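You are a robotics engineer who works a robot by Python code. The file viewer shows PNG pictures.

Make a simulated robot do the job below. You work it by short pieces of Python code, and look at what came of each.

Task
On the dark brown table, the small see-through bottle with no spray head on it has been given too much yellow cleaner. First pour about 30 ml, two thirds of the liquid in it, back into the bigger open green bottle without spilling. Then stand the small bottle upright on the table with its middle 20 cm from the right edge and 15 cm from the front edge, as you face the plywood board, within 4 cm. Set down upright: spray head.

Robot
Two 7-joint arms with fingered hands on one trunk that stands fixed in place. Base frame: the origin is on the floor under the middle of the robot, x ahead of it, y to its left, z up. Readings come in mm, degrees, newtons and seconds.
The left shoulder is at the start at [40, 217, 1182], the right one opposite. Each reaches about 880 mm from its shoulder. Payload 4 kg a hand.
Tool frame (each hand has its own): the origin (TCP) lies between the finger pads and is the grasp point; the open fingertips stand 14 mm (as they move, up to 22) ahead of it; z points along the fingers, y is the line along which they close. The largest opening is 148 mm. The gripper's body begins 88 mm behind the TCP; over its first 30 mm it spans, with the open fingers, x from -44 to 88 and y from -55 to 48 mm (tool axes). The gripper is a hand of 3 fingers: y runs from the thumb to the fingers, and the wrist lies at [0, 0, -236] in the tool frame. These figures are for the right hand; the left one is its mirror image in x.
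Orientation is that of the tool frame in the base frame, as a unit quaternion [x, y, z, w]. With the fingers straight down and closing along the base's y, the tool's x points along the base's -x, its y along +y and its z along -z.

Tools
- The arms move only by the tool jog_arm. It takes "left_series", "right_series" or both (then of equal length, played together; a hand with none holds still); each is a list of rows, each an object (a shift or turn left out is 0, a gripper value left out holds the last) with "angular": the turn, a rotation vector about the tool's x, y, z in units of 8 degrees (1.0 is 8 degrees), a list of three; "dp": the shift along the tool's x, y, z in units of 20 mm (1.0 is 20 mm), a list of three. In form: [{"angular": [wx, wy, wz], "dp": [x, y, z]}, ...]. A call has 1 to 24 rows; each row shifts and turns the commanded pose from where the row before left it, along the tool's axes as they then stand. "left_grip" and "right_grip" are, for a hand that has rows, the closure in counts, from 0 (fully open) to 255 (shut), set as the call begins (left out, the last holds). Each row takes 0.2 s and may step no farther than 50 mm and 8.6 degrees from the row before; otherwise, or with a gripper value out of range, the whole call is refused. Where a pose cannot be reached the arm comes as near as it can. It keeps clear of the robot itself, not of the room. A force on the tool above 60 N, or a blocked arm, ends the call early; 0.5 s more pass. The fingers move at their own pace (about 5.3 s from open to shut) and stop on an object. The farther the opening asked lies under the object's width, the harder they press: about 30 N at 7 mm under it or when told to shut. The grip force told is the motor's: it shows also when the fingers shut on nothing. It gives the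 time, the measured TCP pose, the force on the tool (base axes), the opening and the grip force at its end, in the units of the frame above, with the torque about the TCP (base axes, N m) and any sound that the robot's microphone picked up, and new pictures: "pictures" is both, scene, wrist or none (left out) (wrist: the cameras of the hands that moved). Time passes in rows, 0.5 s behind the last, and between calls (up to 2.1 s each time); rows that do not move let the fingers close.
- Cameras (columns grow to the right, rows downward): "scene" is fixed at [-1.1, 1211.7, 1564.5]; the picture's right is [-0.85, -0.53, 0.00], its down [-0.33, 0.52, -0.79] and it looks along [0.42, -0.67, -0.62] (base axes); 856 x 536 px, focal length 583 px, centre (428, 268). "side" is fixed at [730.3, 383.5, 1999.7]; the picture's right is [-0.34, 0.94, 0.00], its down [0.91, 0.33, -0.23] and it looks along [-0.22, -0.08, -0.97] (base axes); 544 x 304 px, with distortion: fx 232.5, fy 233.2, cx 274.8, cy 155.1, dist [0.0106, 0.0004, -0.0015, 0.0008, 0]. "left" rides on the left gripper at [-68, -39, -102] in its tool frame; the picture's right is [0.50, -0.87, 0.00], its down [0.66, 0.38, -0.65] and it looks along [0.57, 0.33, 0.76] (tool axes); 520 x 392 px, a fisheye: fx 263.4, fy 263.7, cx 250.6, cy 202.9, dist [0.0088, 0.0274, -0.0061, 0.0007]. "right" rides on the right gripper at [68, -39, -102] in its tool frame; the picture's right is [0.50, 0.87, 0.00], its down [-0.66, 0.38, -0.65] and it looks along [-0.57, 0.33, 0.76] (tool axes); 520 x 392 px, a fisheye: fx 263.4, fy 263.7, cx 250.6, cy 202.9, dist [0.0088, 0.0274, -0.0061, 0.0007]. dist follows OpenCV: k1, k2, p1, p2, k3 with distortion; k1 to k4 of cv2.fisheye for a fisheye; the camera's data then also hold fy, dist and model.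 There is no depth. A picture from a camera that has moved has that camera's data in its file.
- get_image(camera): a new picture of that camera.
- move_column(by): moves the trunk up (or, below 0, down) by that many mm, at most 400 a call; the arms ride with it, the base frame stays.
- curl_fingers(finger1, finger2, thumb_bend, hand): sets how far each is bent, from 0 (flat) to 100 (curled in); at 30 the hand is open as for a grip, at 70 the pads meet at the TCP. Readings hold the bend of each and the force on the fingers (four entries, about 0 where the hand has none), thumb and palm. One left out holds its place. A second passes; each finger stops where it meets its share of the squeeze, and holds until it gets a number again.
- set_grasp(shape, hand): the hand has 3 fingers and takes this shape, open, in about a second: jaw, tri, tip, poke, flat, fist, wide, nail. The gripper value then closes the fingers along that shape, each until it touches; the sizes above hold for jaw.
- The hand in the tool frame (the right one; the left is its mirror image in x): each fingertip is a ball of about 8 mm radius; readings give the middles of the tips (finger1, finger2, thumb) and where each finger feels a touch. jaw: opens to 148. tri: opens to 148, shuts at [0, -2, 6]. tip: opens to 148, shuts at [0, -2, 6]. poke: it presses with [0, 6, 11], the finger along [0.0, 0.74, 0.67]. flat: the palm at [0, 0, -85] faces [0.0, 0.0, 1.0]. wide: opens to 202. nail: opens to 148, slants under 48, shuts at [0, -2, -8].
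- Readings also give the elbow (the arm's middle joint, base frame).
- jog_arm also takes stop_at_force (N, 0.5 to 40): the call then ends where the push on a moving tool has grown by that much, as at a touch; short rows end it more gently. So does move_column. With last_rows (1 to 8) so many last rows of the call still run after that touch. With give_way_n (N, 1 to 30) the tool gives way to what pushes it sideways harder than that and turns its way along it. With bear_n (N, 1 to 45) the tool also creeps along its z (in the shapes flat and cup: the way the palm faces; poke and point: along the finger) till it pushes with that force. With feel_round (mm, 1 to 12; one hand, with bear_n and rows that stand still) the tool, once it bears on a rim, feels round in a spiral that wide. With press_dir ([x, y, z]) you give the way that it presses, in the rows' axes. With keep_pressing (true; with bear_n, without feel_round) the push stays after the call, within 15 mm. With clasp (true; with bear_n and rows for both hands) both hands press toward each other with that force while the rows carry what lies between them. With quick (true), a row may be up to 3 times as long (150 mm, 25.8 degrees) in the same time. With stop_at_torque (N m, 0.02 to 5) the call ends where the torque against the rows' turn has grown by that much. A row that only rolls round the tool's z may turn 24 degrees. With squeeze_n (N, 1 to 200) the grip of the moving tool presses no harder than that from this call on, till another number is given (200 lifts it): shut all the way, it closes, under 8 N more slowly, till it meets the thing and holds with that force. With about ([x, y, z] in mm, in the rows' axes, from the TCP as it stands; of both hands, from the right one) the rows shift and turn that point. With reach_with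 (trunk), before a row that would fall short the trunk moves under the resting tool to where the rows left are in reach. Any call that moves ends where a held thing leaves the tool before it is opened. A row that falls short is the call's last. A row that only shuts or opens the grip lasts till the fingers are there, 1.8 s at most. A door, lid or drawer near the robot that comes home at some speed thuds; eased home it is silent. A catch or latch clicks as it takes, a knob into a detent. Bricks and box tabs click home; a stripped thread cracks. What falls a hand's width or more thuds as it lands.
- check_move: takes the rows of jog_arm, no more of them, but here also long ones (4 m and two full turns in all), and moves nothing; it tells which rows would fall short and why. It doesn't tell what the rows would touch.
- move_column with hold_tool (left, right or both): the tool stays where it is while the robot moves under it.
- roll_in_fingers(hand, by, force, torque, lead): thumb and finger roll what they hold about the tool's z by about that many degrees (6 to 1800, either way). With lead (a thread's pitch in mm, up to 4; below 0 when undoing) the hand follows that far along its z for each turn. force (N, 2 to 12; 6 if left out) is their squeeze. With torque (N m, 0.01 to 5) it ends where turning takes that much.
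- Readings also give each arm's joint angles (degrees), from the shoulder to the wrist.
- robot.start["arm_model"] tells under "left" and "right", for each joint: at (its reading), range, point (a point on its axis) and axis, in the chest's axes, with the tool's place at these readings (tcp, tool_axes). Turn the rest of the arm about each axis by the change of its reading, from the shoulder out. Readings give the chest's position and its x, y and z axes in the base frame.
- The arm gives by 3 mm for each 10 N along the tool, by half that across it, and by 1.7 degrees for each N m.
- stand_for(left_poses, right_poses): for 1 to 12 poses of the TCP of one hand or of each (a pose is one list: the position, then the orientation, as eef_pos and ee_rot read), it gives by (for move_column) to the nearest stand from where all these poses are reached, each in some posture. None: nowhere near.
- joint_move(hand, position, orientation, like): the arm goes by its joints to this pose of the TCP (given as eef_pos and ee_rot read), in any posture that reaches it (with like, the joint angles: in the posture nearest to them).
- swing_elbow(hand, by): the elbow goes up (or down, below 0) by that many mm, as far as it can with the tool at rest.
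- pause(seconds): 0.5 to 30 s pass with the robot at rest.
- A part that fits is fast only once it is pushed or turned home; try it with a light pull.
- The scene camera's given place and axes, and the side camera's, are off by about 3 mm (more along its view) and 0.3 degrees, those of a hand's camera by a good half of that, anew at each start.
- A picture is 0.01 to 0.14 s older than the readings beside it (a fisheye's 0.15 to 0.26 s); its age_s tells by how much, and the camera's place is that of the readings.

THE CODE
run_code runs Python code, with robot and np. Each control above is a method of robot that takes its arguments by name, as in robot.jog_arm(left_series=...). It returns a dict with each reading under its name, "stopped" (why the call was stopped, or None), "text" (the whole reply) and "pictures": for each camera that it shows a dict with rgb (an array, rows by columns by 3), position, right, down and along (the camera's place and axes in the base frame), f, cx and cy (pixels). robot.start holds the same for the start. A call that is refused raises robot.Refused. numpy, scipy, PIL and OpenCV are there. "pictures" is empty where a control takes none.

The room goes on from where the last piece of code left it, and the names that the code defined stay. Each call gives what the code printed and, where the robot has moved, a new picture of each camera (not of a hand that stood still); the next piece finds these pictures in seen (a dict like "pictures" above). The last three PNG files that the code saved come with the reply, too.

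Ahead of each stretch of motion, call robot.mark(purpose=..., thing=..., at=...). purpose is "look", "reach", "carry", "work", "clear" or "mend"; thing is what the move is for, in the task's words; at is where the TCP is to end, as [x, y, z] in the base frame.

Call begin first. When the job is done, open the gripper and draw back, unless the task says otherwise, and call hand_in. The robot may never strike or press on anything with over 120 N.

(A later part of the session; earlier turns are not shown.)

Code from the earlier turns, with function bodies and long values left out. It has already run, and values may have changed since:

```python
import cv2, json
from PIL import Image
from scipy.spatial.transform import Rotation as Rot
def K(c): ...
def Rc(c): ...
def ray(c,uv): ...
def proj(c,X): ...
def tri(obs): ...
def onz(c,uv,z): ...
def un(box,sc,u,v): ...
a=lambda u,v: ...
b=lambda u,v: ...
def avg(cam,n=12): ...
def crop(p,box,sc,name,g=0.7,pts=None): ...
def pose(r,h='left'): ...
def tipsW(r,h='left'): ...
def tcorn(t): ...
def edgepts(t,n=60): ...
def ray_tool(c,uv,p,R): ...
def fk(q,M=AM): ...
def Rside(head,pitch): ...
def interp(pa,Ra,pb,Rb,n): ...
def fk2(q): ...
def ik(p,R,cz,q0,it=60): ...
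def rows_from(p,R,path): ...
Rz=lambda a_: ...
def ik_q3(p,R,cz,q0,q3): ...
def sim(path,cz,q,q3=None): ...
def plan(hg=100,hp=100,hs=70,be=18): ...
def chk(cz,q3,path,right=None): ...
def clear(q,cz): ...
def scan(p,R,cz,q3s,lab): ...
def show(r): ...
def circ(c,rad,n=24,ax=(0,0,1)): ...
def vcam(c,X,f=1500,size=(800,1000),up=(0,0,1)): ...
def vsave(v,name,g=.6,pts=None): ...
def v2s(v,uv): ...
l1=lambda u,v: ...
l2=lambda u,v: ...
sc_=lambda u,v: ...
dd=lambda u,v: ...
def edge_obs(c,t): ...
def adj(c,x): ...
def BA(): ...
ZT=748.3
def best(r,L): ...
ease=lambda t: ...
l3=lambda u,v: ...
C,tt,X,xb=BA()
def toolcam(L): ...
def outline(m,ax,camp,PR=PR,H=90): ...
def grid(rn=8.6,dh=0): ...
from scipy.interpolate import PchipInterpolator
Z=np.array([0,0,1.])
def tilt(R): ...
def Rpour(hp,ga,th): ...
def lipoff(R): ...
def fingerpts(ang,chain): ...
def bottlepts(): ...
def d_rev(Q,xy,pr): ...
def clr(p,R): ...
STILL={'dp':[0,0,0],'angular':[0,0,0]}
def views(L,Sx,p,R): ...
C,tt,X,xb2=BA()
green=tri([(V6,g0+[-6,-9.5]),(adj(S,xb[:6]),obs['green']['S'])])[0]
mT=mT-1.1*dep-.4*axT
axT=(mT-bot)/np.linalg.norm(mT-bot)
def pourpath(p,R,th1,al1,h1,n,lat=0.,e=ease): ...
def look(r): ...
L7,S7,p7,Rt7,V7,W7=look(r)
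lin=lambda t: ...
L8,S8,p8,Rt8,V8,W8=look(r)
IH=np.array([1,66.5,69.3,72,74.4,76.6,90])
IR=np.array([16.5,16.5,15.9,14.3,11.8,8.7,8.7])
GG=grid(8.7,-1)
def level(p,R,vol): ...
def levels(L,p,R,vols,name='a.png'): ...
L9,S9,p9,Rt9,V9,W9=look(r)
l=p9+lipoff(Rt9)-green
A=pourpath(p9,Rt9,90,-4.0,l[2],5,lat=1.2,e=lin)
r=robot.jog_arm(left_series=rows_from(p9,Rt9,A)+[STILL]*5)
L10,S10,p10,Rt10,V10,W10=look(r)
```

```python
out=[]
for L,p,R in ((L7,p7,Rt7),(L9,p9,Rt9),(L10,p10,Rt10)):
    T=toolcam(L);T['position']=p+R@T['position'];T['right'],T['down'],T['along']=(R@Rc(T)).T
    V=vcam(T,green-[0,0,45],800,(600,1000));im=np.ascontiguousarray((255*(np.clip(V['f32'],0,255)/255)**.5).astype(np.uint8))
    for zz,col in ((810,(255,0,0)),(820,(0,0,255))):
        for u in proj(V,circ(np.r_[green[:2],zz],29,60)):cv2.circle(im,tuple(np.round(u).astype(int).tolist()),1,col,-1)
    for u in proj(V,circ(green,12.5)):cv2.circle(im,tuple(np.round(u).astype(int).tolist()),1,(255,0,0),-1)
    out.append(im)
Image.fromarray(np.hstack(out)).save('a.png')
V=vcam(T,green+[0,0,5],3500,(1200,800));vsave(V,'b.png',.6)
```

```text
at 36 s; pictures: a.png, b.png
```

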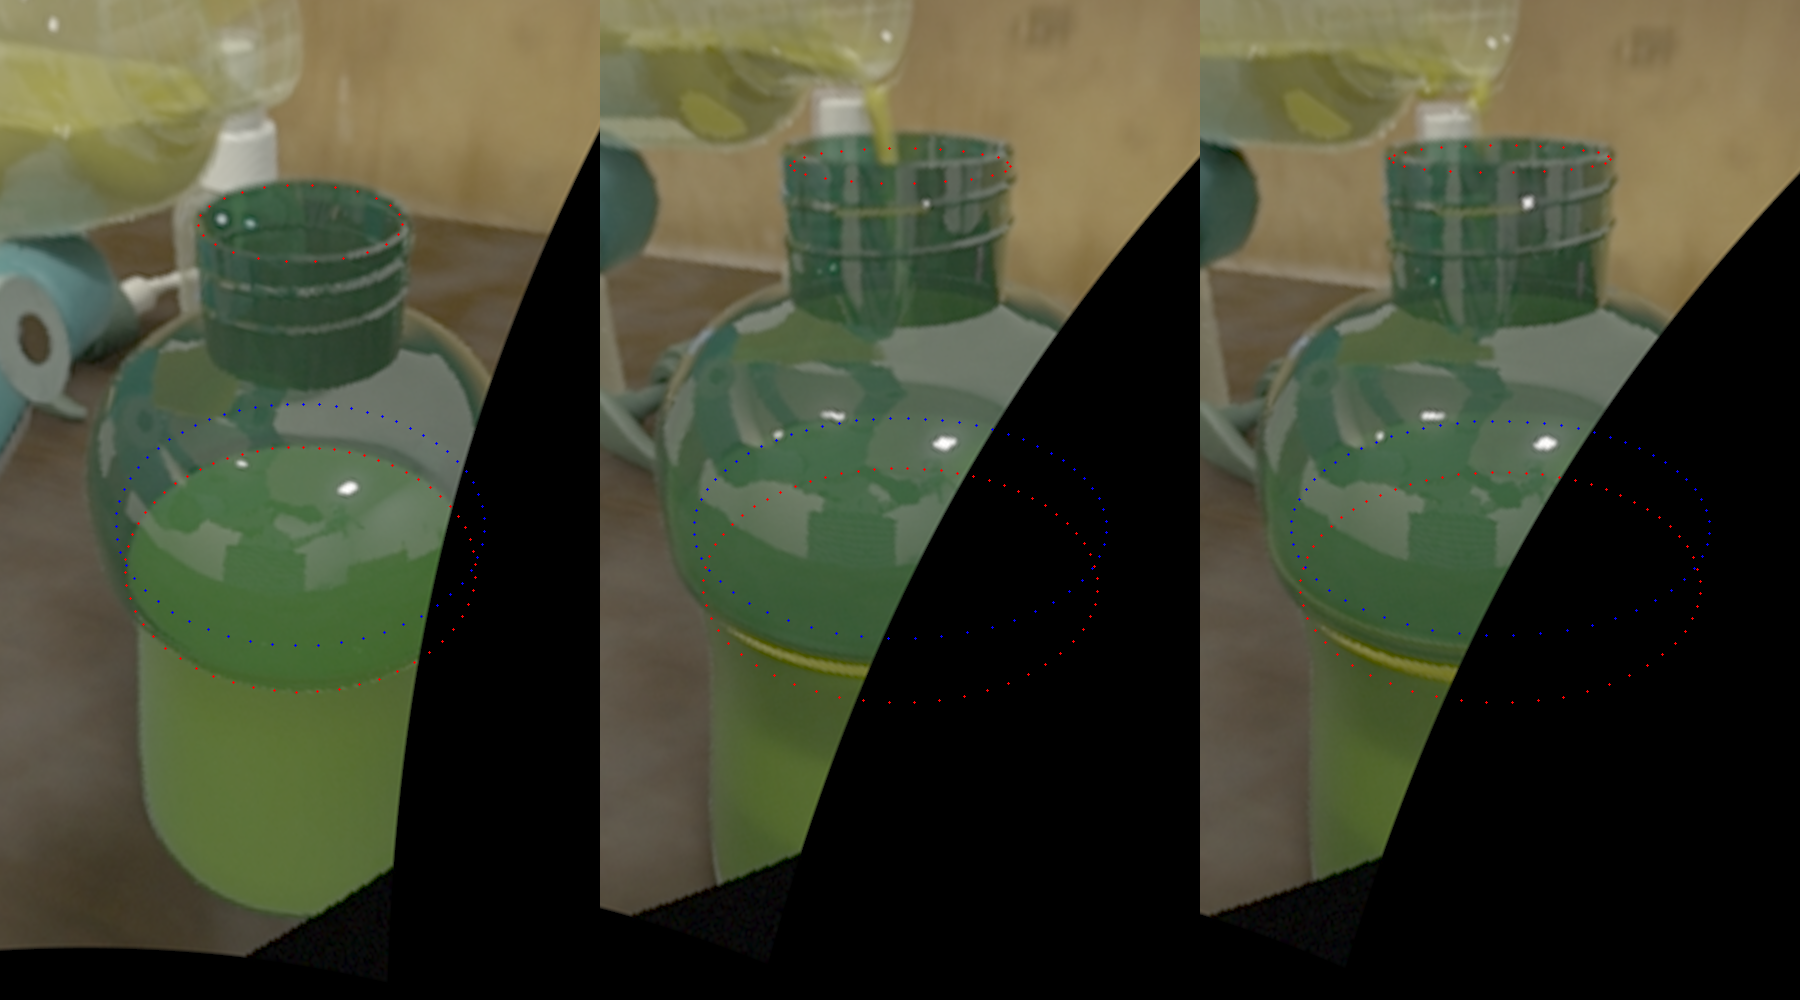

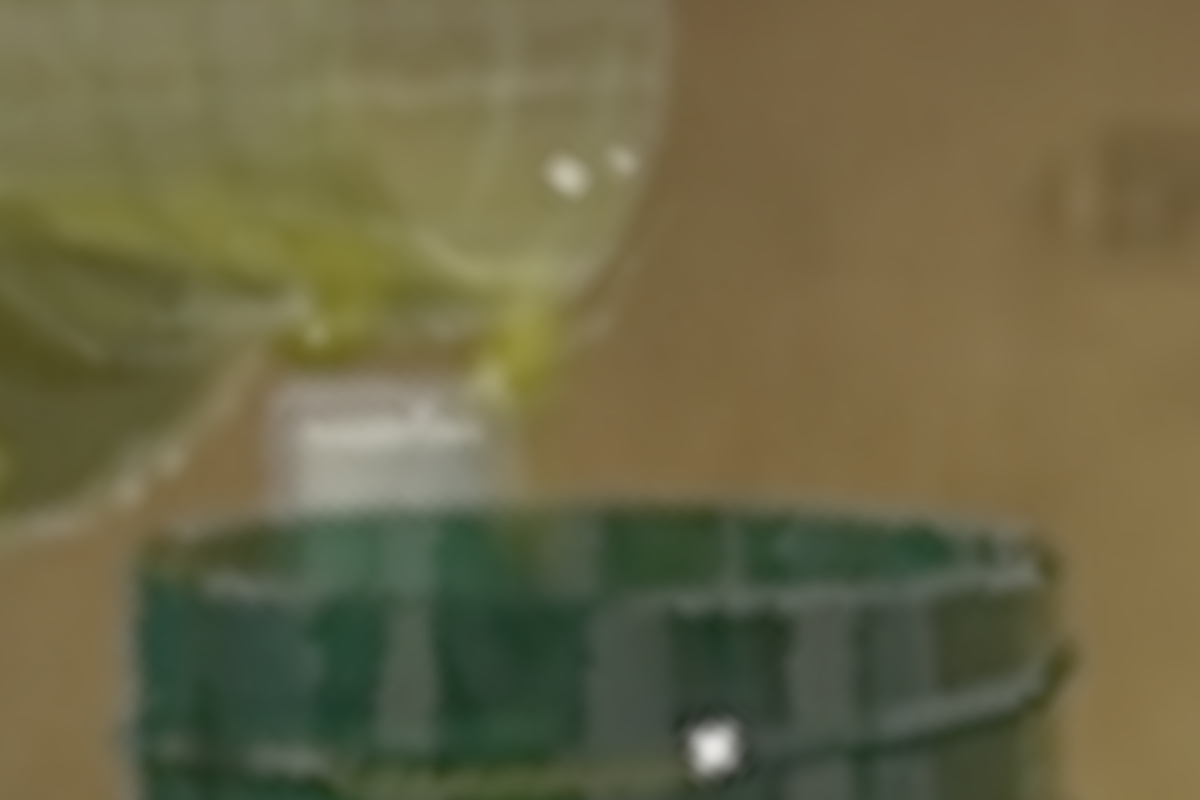

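```python
A=pourpath(p10,Rt10,92,-2,7.3,2,lat=1.3,e=lin);A+=[A[-1]]*2
for th,al,h in ((87,-2,7.8),(79.5,-2,10.5),(72,-2.5,16),(65,-4,24),(59,-6,33),(55,-7.5,40),(53,-8,43)):
    A+=pourpath(*A[-1],th,al,h,1,lat=1.3)
print([clr(*x)[:2].tolist() for x in A])
robot.mark(purpose='work',thing='yellow cleaner into the green bottle',at=A[-1][0].round().tolist())
r=robot.jog_arm(left_series=rows_from(p10,Rt10,A)+[STILL]);show(r)
r11=r;L11,S11,p11,Rt11,V11,W11=look(r)
levels(L11,p11,Rt11,(12,15,18),'c.png')
```

```text
[[16, 6], [16, 5], [16, 5], [16, 5], [13, 4], [10, 4], [9, 6], [11, 10], [11, 16], [11, 21], [10, 23]]
stopped: None
clock: 38.3
left_eef_pos: [444.1, 596.2, 904.4]
left_ee_rot: [0.082, 0.83, 0.43, 0.347]
left_force: [0.0, 0.1, 0.2]
left_torque: [0.02, -0.01, 0.01]
left_gripper_width: 32.4
left_gripper_force: 5.3
left_shape: fingers
left_bend: [64.0, 64.0, 57.0]
left_finger forces: [2.5, 2.4, 0.0, 0.0, 5.3, 0.0]
left_fingertips: [[-17.0, 8.8, 5.3], [16.9, 8.5, 6.3], [-0.1, -35.2, 7.9]]
left_touch: [[-15.5, 3.3, 4.5], [15.7, 3.1, 9.0], [0.8, -29.9, 8.2]]
left_joint angles: [-17.4, 76.1, 14.3, 129.3, 160.2, 100.2, -96.4]
left_elbow: [44.0, 574.2, 977.8]
left joints allow a turn about the tool's z of: [90.0, -360.0]
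trunk travel left (down, up): [-233.0, 273.0]
chest position: [2.8, 1.5, 1061.5]
chest axes: [[1.0, -0.0001, -0.0034], [0.0, 1.0, -0.0023], [0.0034, 0.0023, 1.0]]
tilt 53.2 lip along/lat/up [-7.3  1.2 44.6]
12 (255, 0, 0) head -38.0
15 (0, 0, 255) head -35.7
18 (255, 0, 255) head -33.5
at 38 s; pictures: scene, left, side, a.png, b.png, c.png
```

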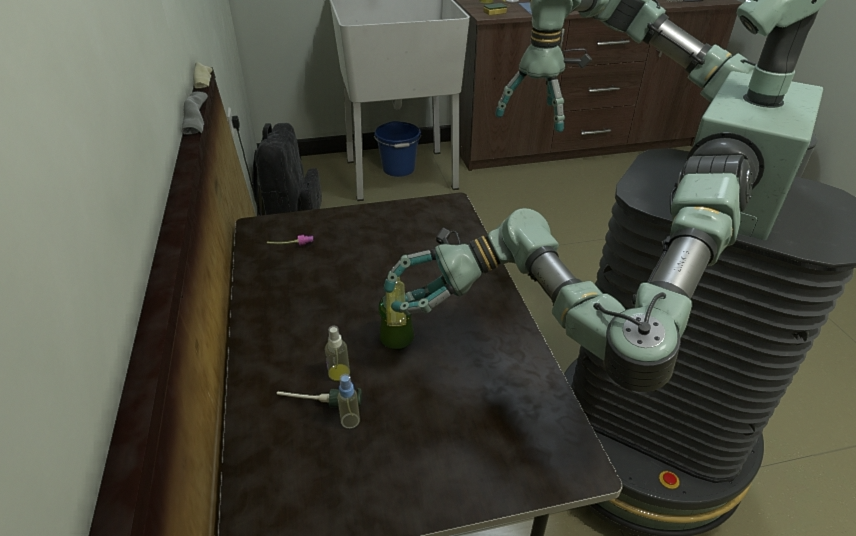

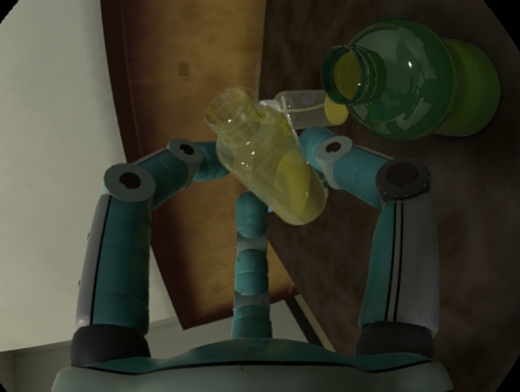

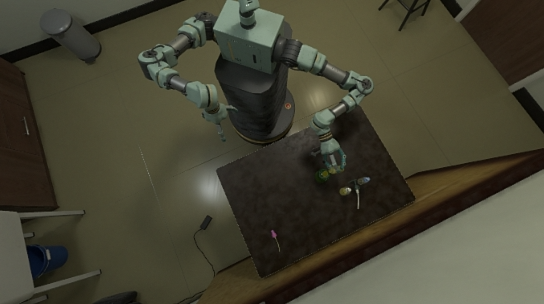

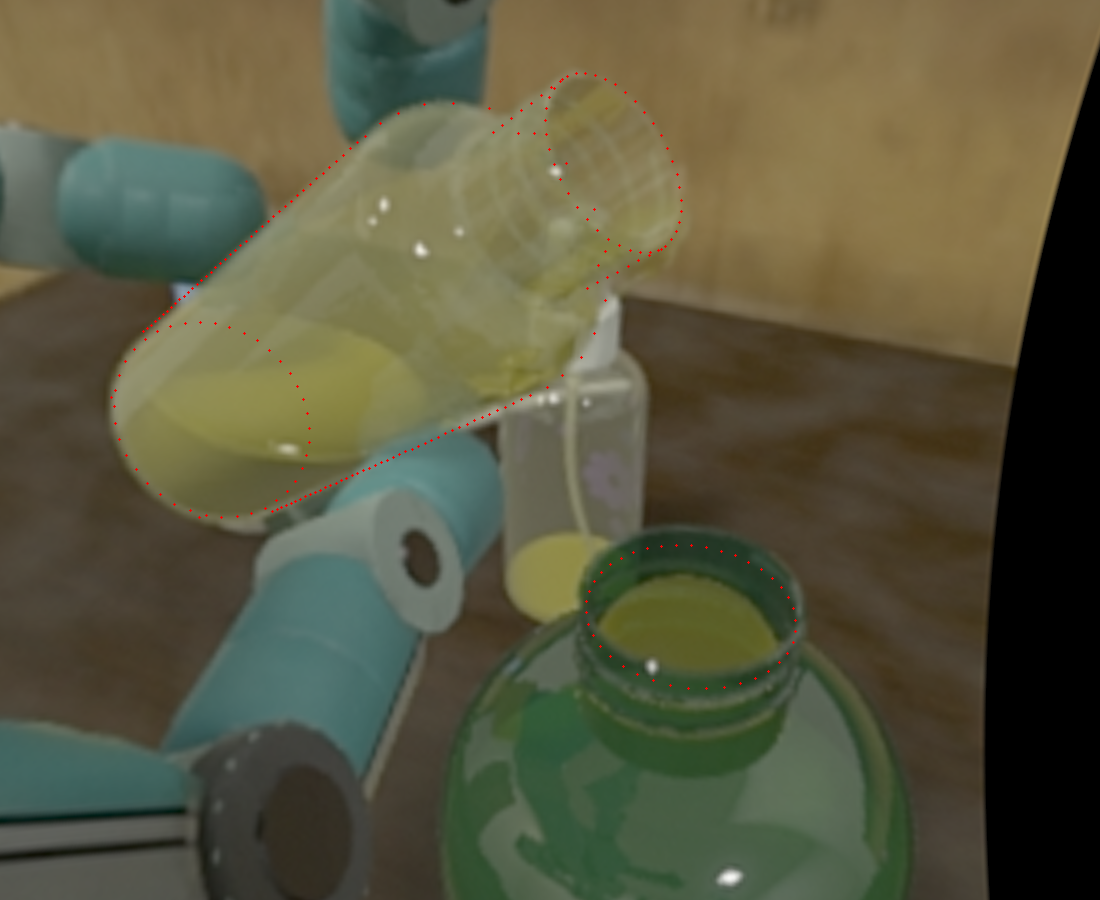

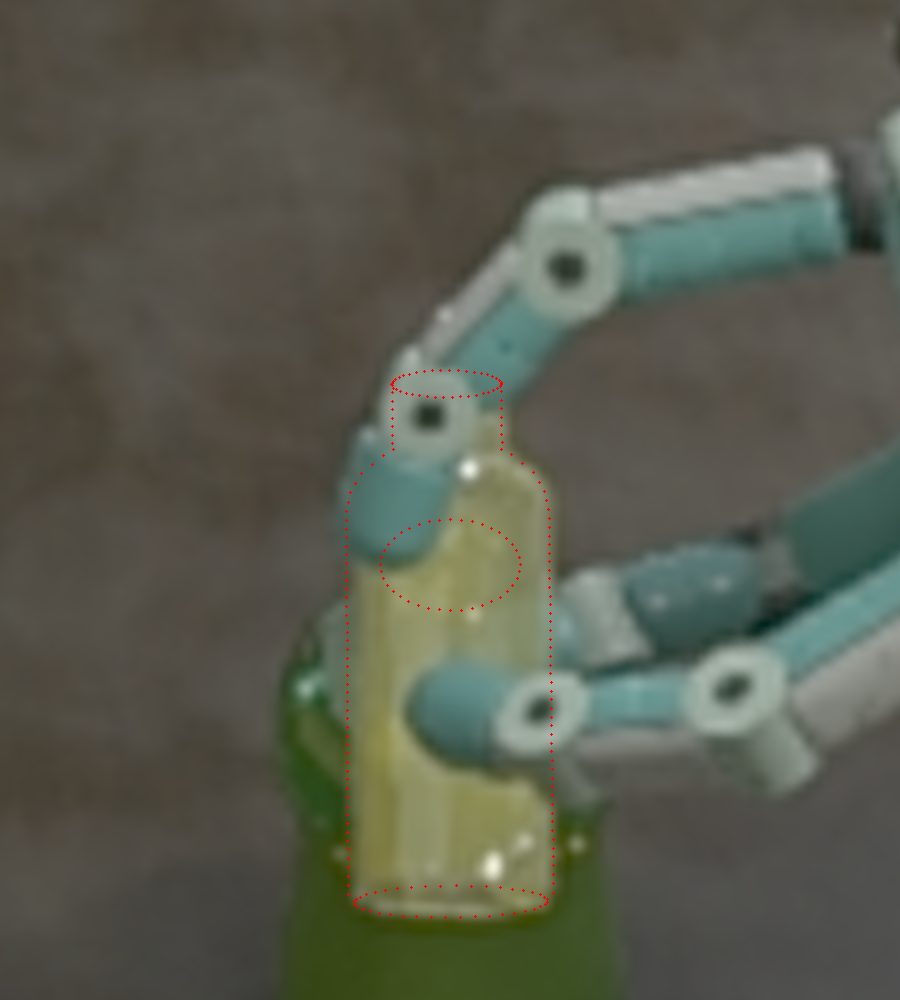

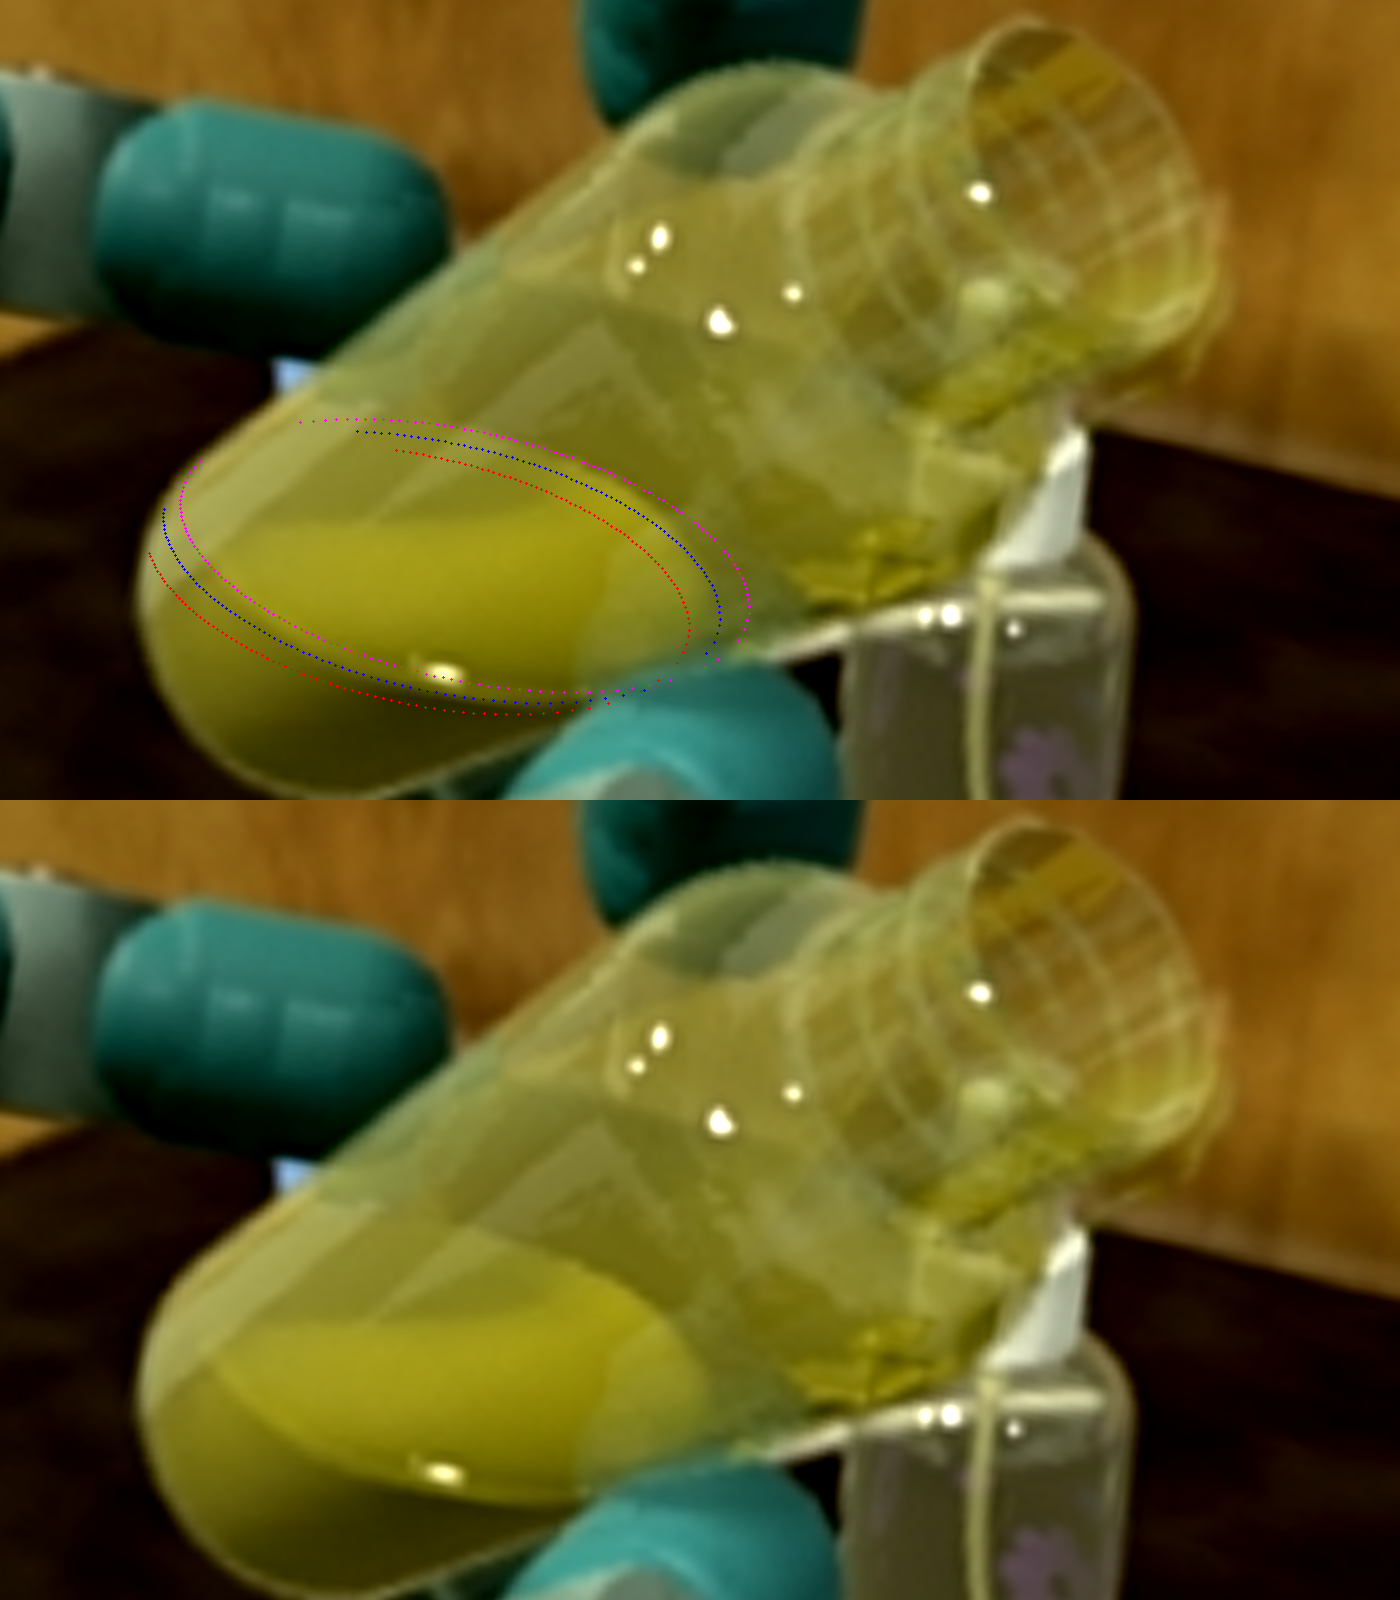

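```python
Tc=tcorn(tt);uu=(Tc[1]-Tc[0])/tt[3];vv=(Tc[3]-Tc[0])/tt[4];target=Tc[0]+200*uu+150*vv;target[2]=ZT;print(target,axT)
def Rupright(h):
    R=Rside(h,19.5);a_=R@axT;k=np.cross(a_,Z);return Rot.from_rotvec(k/np.linalg.norm(k)*np.arccos(a_[2])).as_matrix()@R
def carry(p,R,hs,n=24,top=938,gap=12):
    Rs=Rupright(hs);pe=target+[0,0,gap]-Rs@(mT-90*axT)
    h0=np.degrees(np.arctan2(R[1,2],R[0,2]));rv=Rot.from_matrix(Rupright(h0).T@R).as_rotvec();out=[]
    for k in range(1,n+1):
        t=k/n;sx=ease(np.clip((t-.08)/.84,0,1));sh=ease(np.clip((t-.2)/.7,0,1));sr=ease(np.clip(t/.62,0,1))
        z=PchipInterpolator([-.01,0,.22,.42,1,1.01],[p[2],p[2],top,top,pe[2],pe[2]])(t)
        out.append((np.r_[p[:2]+(pe-p)[:2]*sx,z],Rupright(h0+(hs-h0)*sh)@Rot.from_rotvec(rv*(1-sr)).as_matrix()))
    return out
for up,hs in ((0,10),(0,25),(60,15),(120,15),(120,30)):
    pth=carry(p11+[0,0,up],Rt11,hs,top=max(938,904+up*.7));q=np.array(r11['left_joint angles']);cl=[];print(up,hs)
    for i,(p,R) in enumerate(pth):
        q,e,J=ik(p,R,1061+up,q);cl.append(np.r_[clr(p,R),clear(q,1061+up),-e])
        if i%6==5:print('   ',p.round(),q.round(),J[3].round(),clear(q,1061+up))
    print(np.min(cl,0).round(),robot.check_move(left_series=rows_from(p11,Rt11,[(p-[0,0,up],R) for p,R in pth]))['text'].split('\n')[0])
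```

```text
[599.77766389 247.94861262 748.3       ] [-0.93846436 -0.01281611 -0.34513822]
0 10
    [459. 560. 938.] [  8.  76.  -6. 132. 157. 112. -83.] [ 82. 571. 979.] [181 229 337]
    [517. 428. 931.] [ 28.  53. -20. 136. 140. 123. -78.] [174. 500. 874.] [147 124 241]
    [575. 296. 860.] [ 25.  36. -28. 128. 143. 100. -70.] [196. 418. 799.] [117  51 183]
    [591. 260. 808.] [ 22.  31. -30. 121. 143.  87. -65.] [183. 392. 775.] [108  48 193]
[ 12.  16.  97.  80. 108.  45. 182.  -0.] every row is in reach
0 25
    [459. 560. 938.] [  8.  76.  -7. 132. 157. 112. -83.] [ 83. 571. 980.] [181 230 336]
    [516. 426. 931.] [ 34.  52. -28. 135. 128. 136. -82.] [196. 494. 882.] [146 132 219]
    [573. 293. 860.] [ 34.  32. -40. 125. 120. 123. -72.] [236. 397. 811.] [112  61 138]
    [588. 257. 808.] [ 30.  28. -43. 118. 121. 112. -62.] [227. 371. 788.] [103  46 154]
[ 12.  16.  97.  80. 103.  46. 137.  -0.] every row is in reach
60 15
    [459. 560. 946.] [  0.  67.  -2. 130. 150. 107. -85.] [ 71. 552. 980.] [168 230 340]
    [516. 427. 939.] [ 18.  45. -16. 133. 134. 115. -77.] [152. 468. 880.] [132 131 241]
    [574. 295. 863.] [ 18.  29. -26. 122. 135.  93. -66.] [168. 383. 823.] [104  93 199]
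    [590. 259. 808.] [ 16.  25. -30. 114. 135.  80. -58.] [159. 358. 806.] [ 96 100 225]
[ 45.  24. 119.  94.  96.  93. 198.  -0.] every row is in reach
120 15
    [459. 560. 988.] [ -1.  64.  -2. 129. 148. 105. -85.] [  66.  545. 1023.] [164 273 343]
    [516. 427. 979.] [ 15.  42. -14. 132. 134. 110. -76.] [139. 456. 923.] [127 176 246]
    [574. 295. 880.] [ 13.  27. -25. 117. 134.  83. -61.] [145. 370. 867.] [100 144 230]
    [590. 259. 808.] [ 12.  22. -28. 105. 132.  67. -50.] [136. 340. 851.] [ 91 142 276]
[ 87.  66. 148. 120.  91. 142. 220.  -0.] every row is in reach
120 30
    [459. 560. 988.] [ -1.  64.  -2. 129. 148. 105. -85.] [  67.  545. 1023.] [164 273 342]
    [515. 426. 979.] [ 19.  40. -19. 130. 123. 120. -79.] [160. 444. 922.] [124 173 226]
    [572. 292. 880.] [ 19.  23. -33. 113. 116. 102. -60.] [179. 342. 867.] [ 92 142 201]
    [587. 256. 808.] [ 18.  18. -38. 100. 114.  91. -45.] [174. 315. 856.] [ 84 147 255]
[ 87.  66. 148. 120.  84. 142. 189.  -0.] every row is in reach
at 39 s; pictures: scene, side
```

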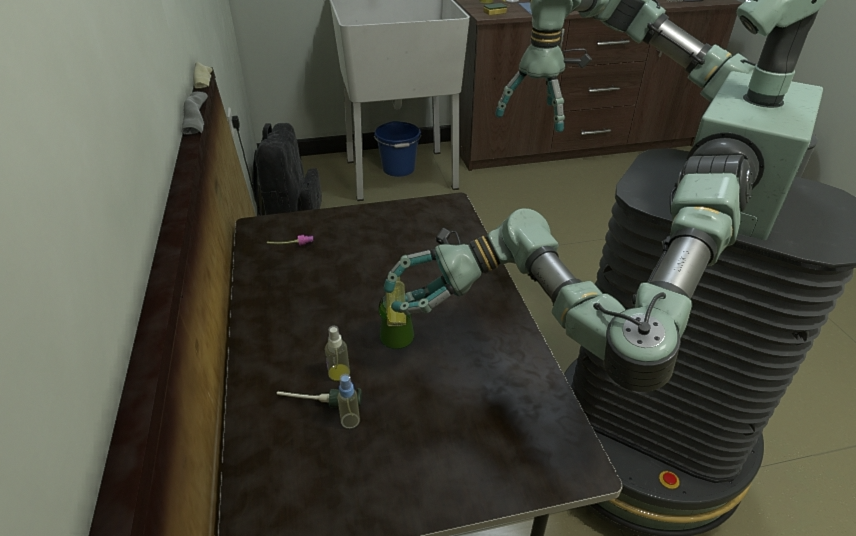

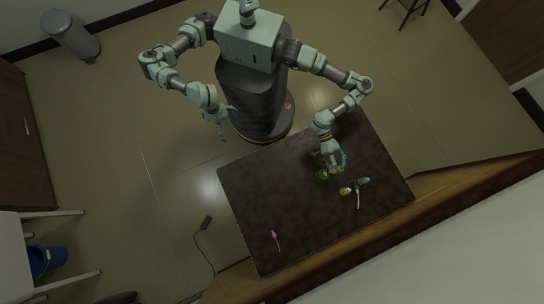

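```python
HS=20
pe=carry(p11,Rt11,HS,gap=0)[-1][0]
robot.mark(purpose='carry',thing='small see-through bottle',at=pe.round().tolist())
r=robot.move_column(by=90);print(r['stopped'],r['left_eef_pos'],r['left_finger forces'])
pc,Rcur=pose(r)
def carry2(p,R,hs,n=22,gap=12):
    out=carry(p,R,hs,n=n,gap=gap);z1=out[-1][0][2]
    return [(np.r_[q_[:2],p[2]+(z1-p[2])*ease(np.clip(((i+1)/n-.2)/.8,0,1))],Q) for i,(q_,Q) in enumerate(out)]
pth=carry2(pc,Rcur,HS);rows=rows_from(pc,Rcur,pth);cl=np.min([clr(*x) for x in pth],0);ck=robot.check_move(left_series=rows)['text'];print(cl,ck,max(8*np.linalg.norm(w['angular']) for w in rows))
if r['stopped'] is None and cl.min()>20 and ck.startswith('every'):
    r=robot.jog_arm(left_series=rows+[STILL]*2);show(r)
    r12=r;L12=avg('left',8);S12=avg('scene',8);p12,Rt12=best(r12,L12)
    def views2(L,Sx,p,R):
        T=toolcam(L);T['position']=p+R@T['position'];T['right'],T['down'],T['along']=(R@Rc(T)).T;c=p+R@(mT-45*axT)
        V=vcam(T,c,1400,(800,1200));vsave(V,'a.png',.6,np.vstack([outline(p+R@mT,R@axT,T['position']),circ(p+R@(mT-(90-18.5)*axT),16.4,50)]))
        Sa=adj(Sx,xb[:6]);W=vcam(Sa,c,9000,(900,1000));vsave(W,'b.png',.6,outline(p+R@mT,R@axT,Sa['position']));return V,W
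    V12,W12=views2(L12,S12,p12,Rt12);print(p12+Rt12@(mT-90*axT),tilt(Rt12))
```

```text
None [444.1, 596.3, 991.4] [2.6, 2.4, 0.1, 0.0, 5.1, 0.0]
[ 81  59 138 116] every row is in reach
left fingertips at the last pose, as now bent (base frame): [[596.0, 270.0, 824.0], [587.0, 266.0, 792.0], [609.0, 228.0, 808.0]] 5.987859551062058
stopped: None
clock: 45.4
left_eef_pos: [590.5, 258.4, 810.3]
left_ee_rot: [-0.147, 0.807, 0.094, 0.564]
left_force: [-0.5, 0.0, -0.1]
left_mean force: [0.44, 0.01, -0.02]
left_torque: [0.01, 0.0, 0.01]
left_gripper_width: 32.4
left_gripper_force: 5.4
left_shape: fingers
left_bend: [64.0, 64.0, 57.0]
left_finger forces: [2.6, 2.5, 0.1, 0.0, 5.1, 0.1]
left_fingertips: [[-17.0, 8.8, 5.3], [16.9, 8.5, 6.3], [-0.1, -35.2, 7.9]]
left_touch: [[-15.7, 3.2, 4.5], [15.7, 3.0, 9.2], [0.7, -29.8, 7.9]]
left_joint angles: [16.7, 23.8, -34.2, 109.4, 126.2, 83.4, -51.8]
left_elbow: [161.4, 350.4, 832.5]
left joints allow a turn about the tool's z of: [190.0, -90.0]
trunk travel left (down, up): [-323.0, 183.0]
chest position: [5.0, 0.1, 1150.9]
chest axes: [[1.0, 0.0, -0.0042], [0.0, 1.0, -0.0009], [0.0042, 0.0009, 1.0]]
[601.13194623 248.16647056 761.91532727] 0.09075186264866462
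at 45 s; pictures: scene, right, left, side, a.png, b.png
```

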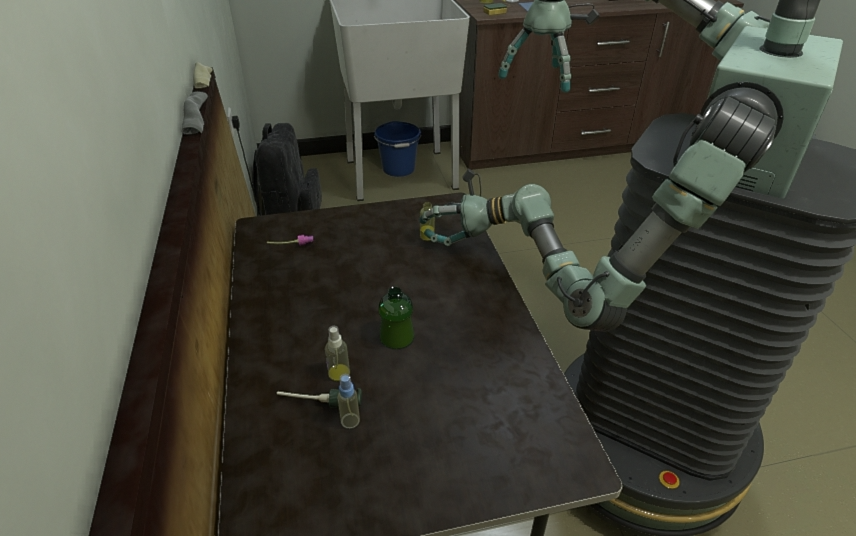

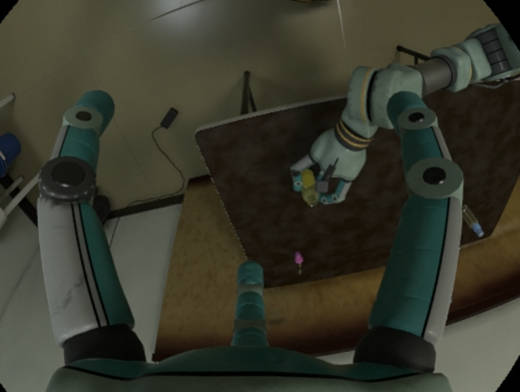

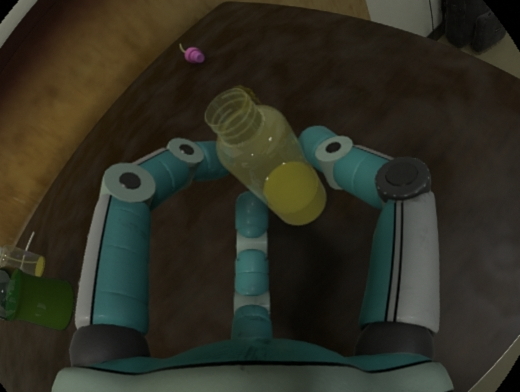

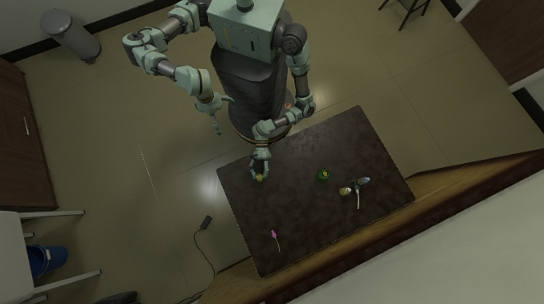

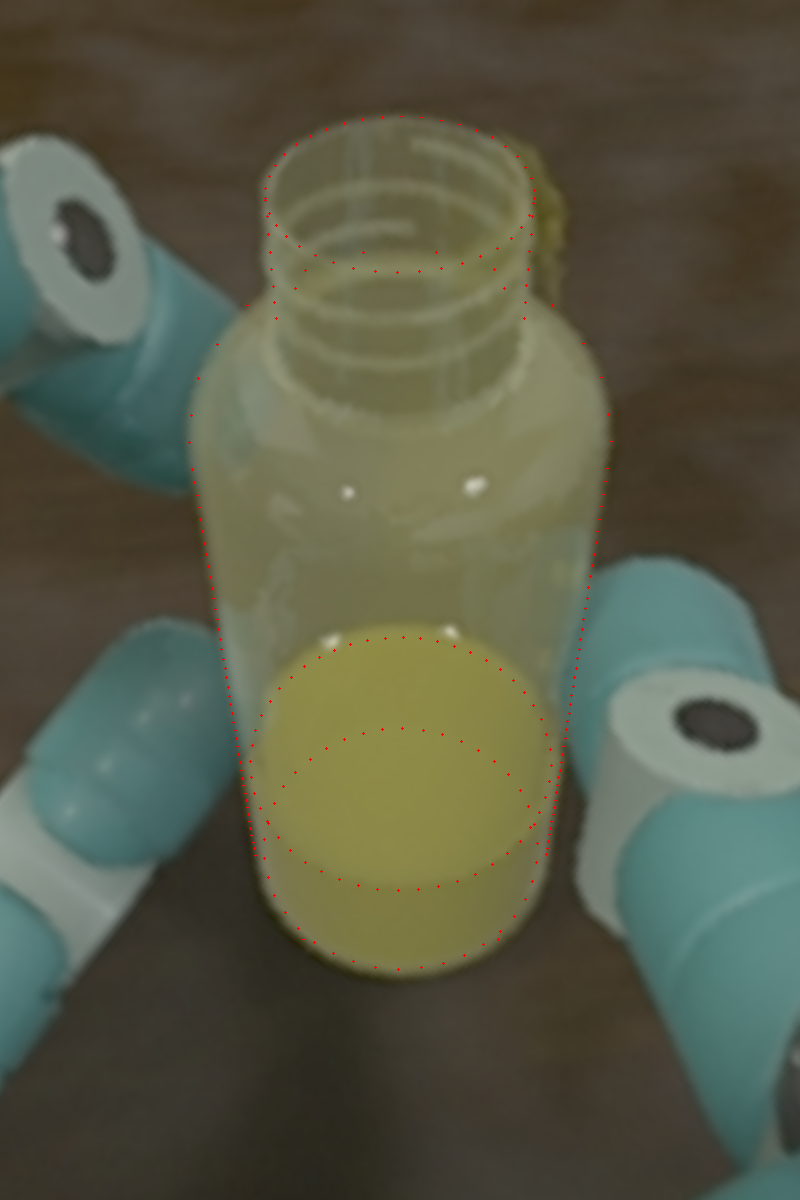

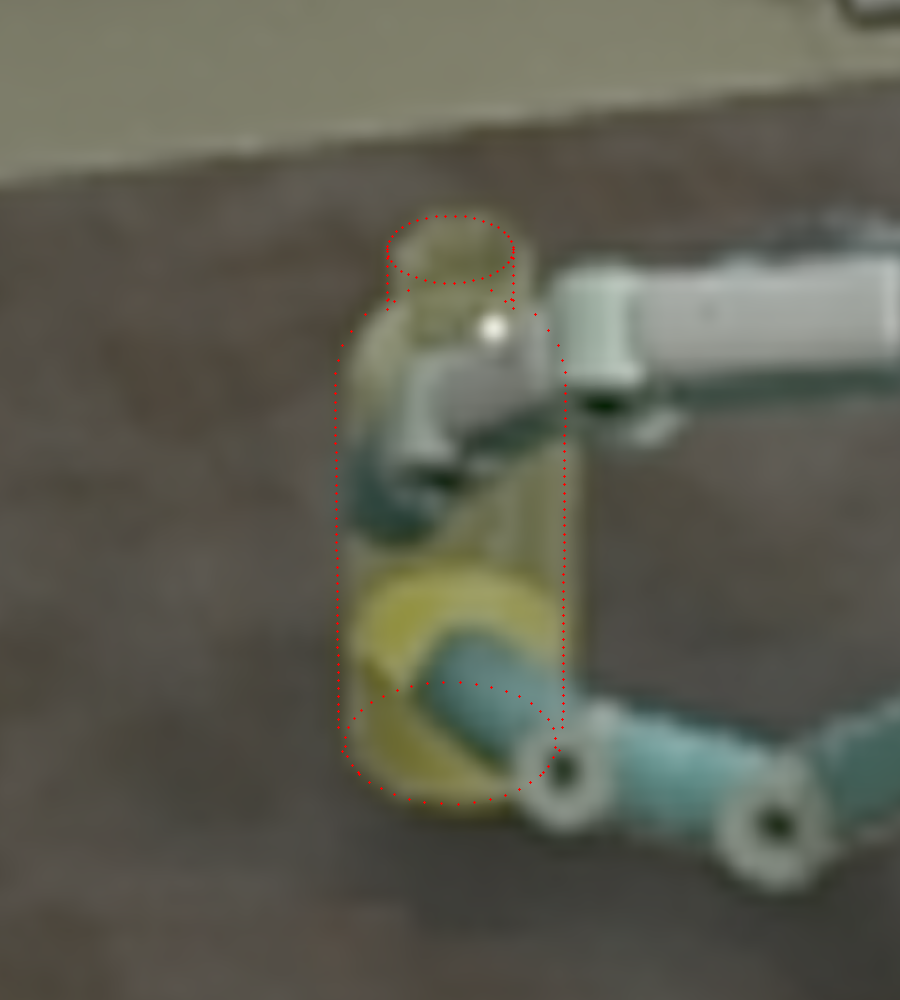

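```python
dz=np.cumsum([3,3,2.5,2,1.5,1,.8,.7,.6,.6,.6,.6,.6])
robot.mark(purpose='carry',thing='small see-through bottle',at=pe.round().tolist())
r=robot.jog_arm(left_series=rows_from(p12,Rt12,[(p12-[0,0,d],Rt12) for d in dz]),stop_at_force=2.5);show(r)
r13=r;L13=avg('left',6);S13=avg('scene',6);p13,Rt13=best(r13,L13);V13,W13=views2(L13,S13,p13,Rt13);print(p13+Rt13@(mT-90*axT),tilt(Rt13))
```

```text
stopped: stopped in row 12 (left hand): the force on the tool changed by as much as was asked; the commanded pose now lies on the row's line, as far along as the tool got
clock: 48.3
left_eef_pos: [588.6, 256.8, 796.9]
left_ee_rot: [-0.148, 0.807, 0.094, 0.564]
left_force: [-0.3, -0.5, 0.2]
left_torque: [0.0, 0.0, -0.02]
left_gripper_width: 32.5
left_gripper_force: 4.8
left_shape: fingers
left_bend: [64.0, 64.0, 57.0]
left_finger forces: [2.6, 2.8, 0.0, 0.1, 5.4, 0.0]
left_fingertips: [[-17.1, 8.6, 6.2], [16.5, 9.2, 5.6], [0.4, -35.8, 7.9]]
left_touch: [[-16.8, 1.9, 5.0], [14.5, 3.6, 8.2], [0.2, -29.8, 7.6]]
left_joint angles: [15.9, 23.4, -34.5, 107.4, 125.5, 81.1, -49.2]
left_elbow: [158.7, 345.9, 829.4]
left joints allow a turn about the tool's z of: [190.0, -100.0]
trunk travel left (down, up): [-322.0, 184.0]
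chest position: [4.8, 0.0, 1150.9]
chest axes: [[1.0, 0.0, -0.004], [0.0, 1.0, -0.0008], [0.004, 0.0008, 1.0]]
stopped in row 12 (left hand): the force on the tool changed by as much as was asked; the commanded pose now lies on the row's line, as far along as the tool got
[599.56856148 246.96857117 747.95039351] 0.15267331978211668
at 48 s; pictures: scene, left, side, a.png, b.png
```

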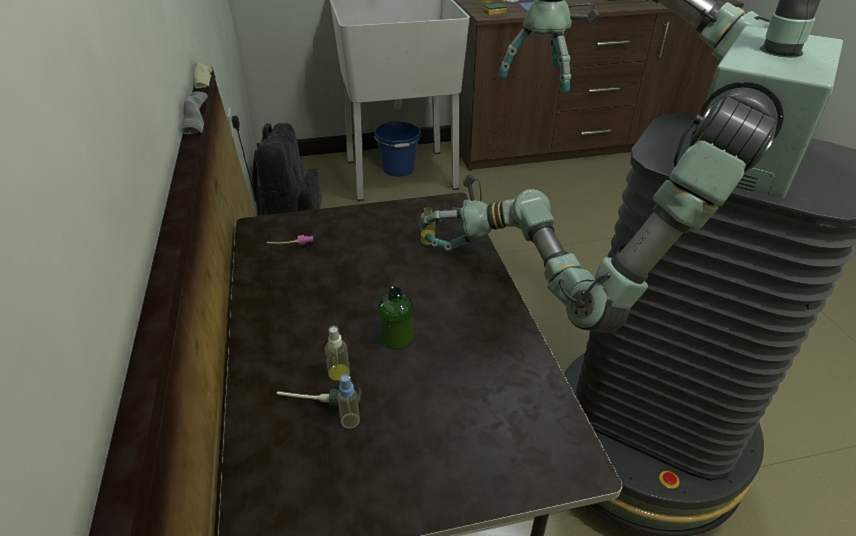

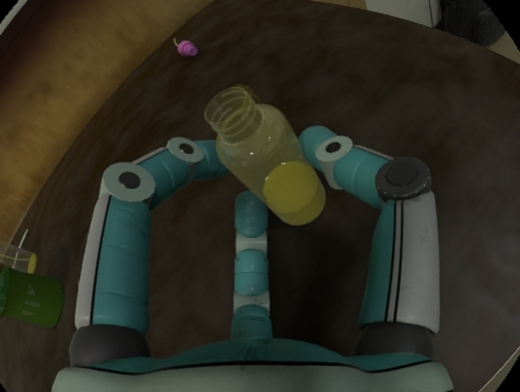

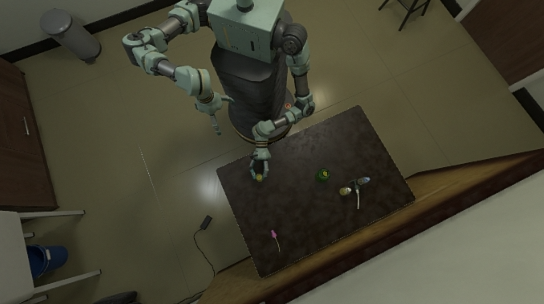

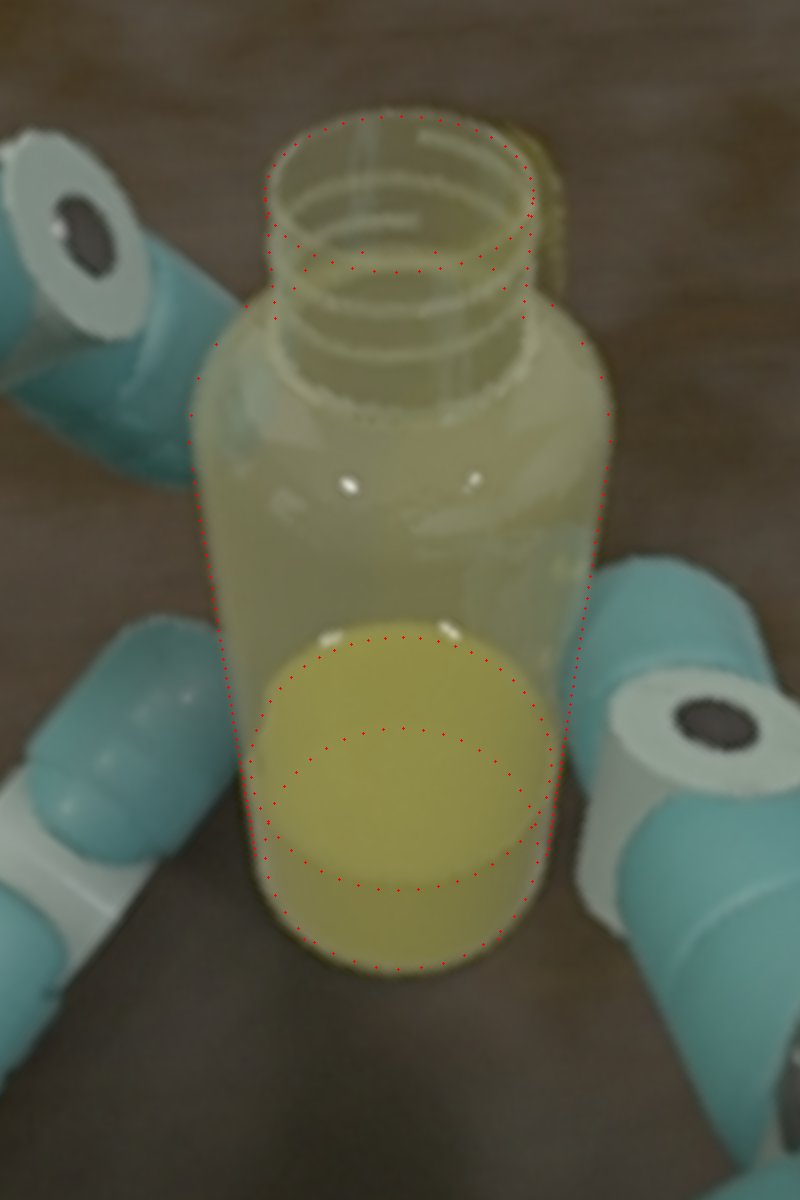

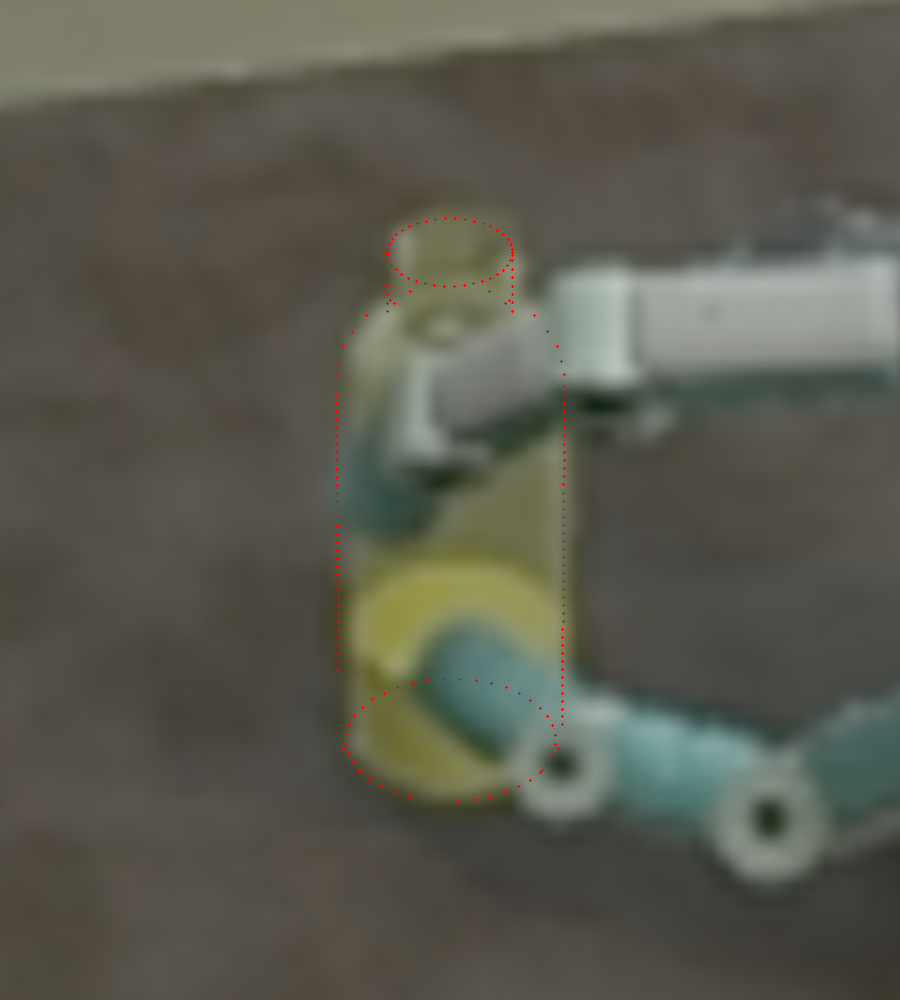

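```python
n=12;pth=[]
for k in range(1,n+1):
    t=k/n;pth.append((p13+Rt13[:,1]*10*ease(min(1,t/.3))-Rt13[:,2]*85*ease(np.clip((t-.08)/.92,0,1))+Z*35*ease(np.clip((t-.25)/.75,0,1)),Rt13))
rows=rows_from(p13,Rt13,pth);ck=robot.check_move(left_series=rows)['text'];print(ck)
q=np.array(r13['left_joint angles'])
for p,R in pth: q,e,J=ik(p,R,1151,q)
print(q.round(),clear(q,1151))
robot.mark(purpose='clear',thing='small see-through bottle',at=pth[-1][0].round().tolist())
r=robot.curl_fingers(finger1=62,finger2=62,thumb_bend=32,hand='left');show(r)
if ck.startswith('every') and r['left_fingertips'][2][1]<-58:
    r=robot.jog_arm(left_series=rows+[STILL]);show(r)
```

```text
every row is in reach
left fingertips at the last pose, as now bent (base frame): [[519.0, 252.0, 873.0], [508.0, 248.0, 842.0], [531.0, 209.0, 857.0]]
[ 10.  23. -34. 129. 117. 101. -67.] [ 90 135 201]
stopped: None
clock: 49.6
left_eef_pos: [588.7, 257.0, 796.9]
left_ee_rot: [-0.148, 0.807, 0.095, 0.564]
left_force: [0.3, 0.5, 0.2]
left_mean force: [0.07, 0.18, 0.3]
left_torque: [0.02, -0.02, 0.0]
left_gripper_width: 64.9
left_gripper_force: 0.1
left_shape: fingers
left_bend: [62.0, 62.0, 45.0]
left_finger forces: [0.0, 0.0, 0.1, 0.1, 0.0, 0.0]
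left_fingertips: [[-19.5, 10.9, 5.1], [19.9, 11.0, 6.7], [-0.3, -66.1, 8.3]]
left_joint angles: [15.9, 23.4, -34.5, 107.3, 125.5, 81.1, -49.3]
left_elbow: [158.7, 345.9, 829.4]
trunk travel left (down, up): [-322.0, 184.0]
chest position: [4.9, 0.1, 1150.9]
chest axes: [[1.0, 0.0, -0.0041], [0.0, 1.0, -0.0009], [0.0041, 0.0009, 1.0]]
stopped: None
clock: 52.4
left_eef_pos: [510.5, 239.9, 859.9]
left_ee_rot: [-0.148, 0.807, 0.095, 0.564]
left_force: [0.5, 0.6, 0.1]
left_torque: [-0.02, -0.04, -0.02]
left_gripper_width: 83.6
left_gripper_force: 0.0
left_shape: fingers
left_bend: [62.0, 62.0, 32.0]
left_finger forces: [0.0, 0.0, 0.1, 0.0, 0.0, 0.0]
left_fingertips: [[-19.5, 10.9, 5.1], [19.9, 11.0, 6.7], [0.9, -85.2, 5.3]]
left_joint angles: [10.2, 23.0, -33.8, 129.9, 116.2, 101.3, -67.6]
left_elbow: [126.0, 344.9, 820.8]
left joints allow a turn about the tool's z of: [120.0, -100.0]
trunk travel left (down, up): [-322.0, 184.0]
chest position: [4.6, 0.0, 1150.9]
chest axes: [[1.0, 0.0, -0.0038], [0.0, 1.0, -0.0007], [0.0038, 0.0007, 1.0]]
at 52 s; pictures: scene, left, side
```

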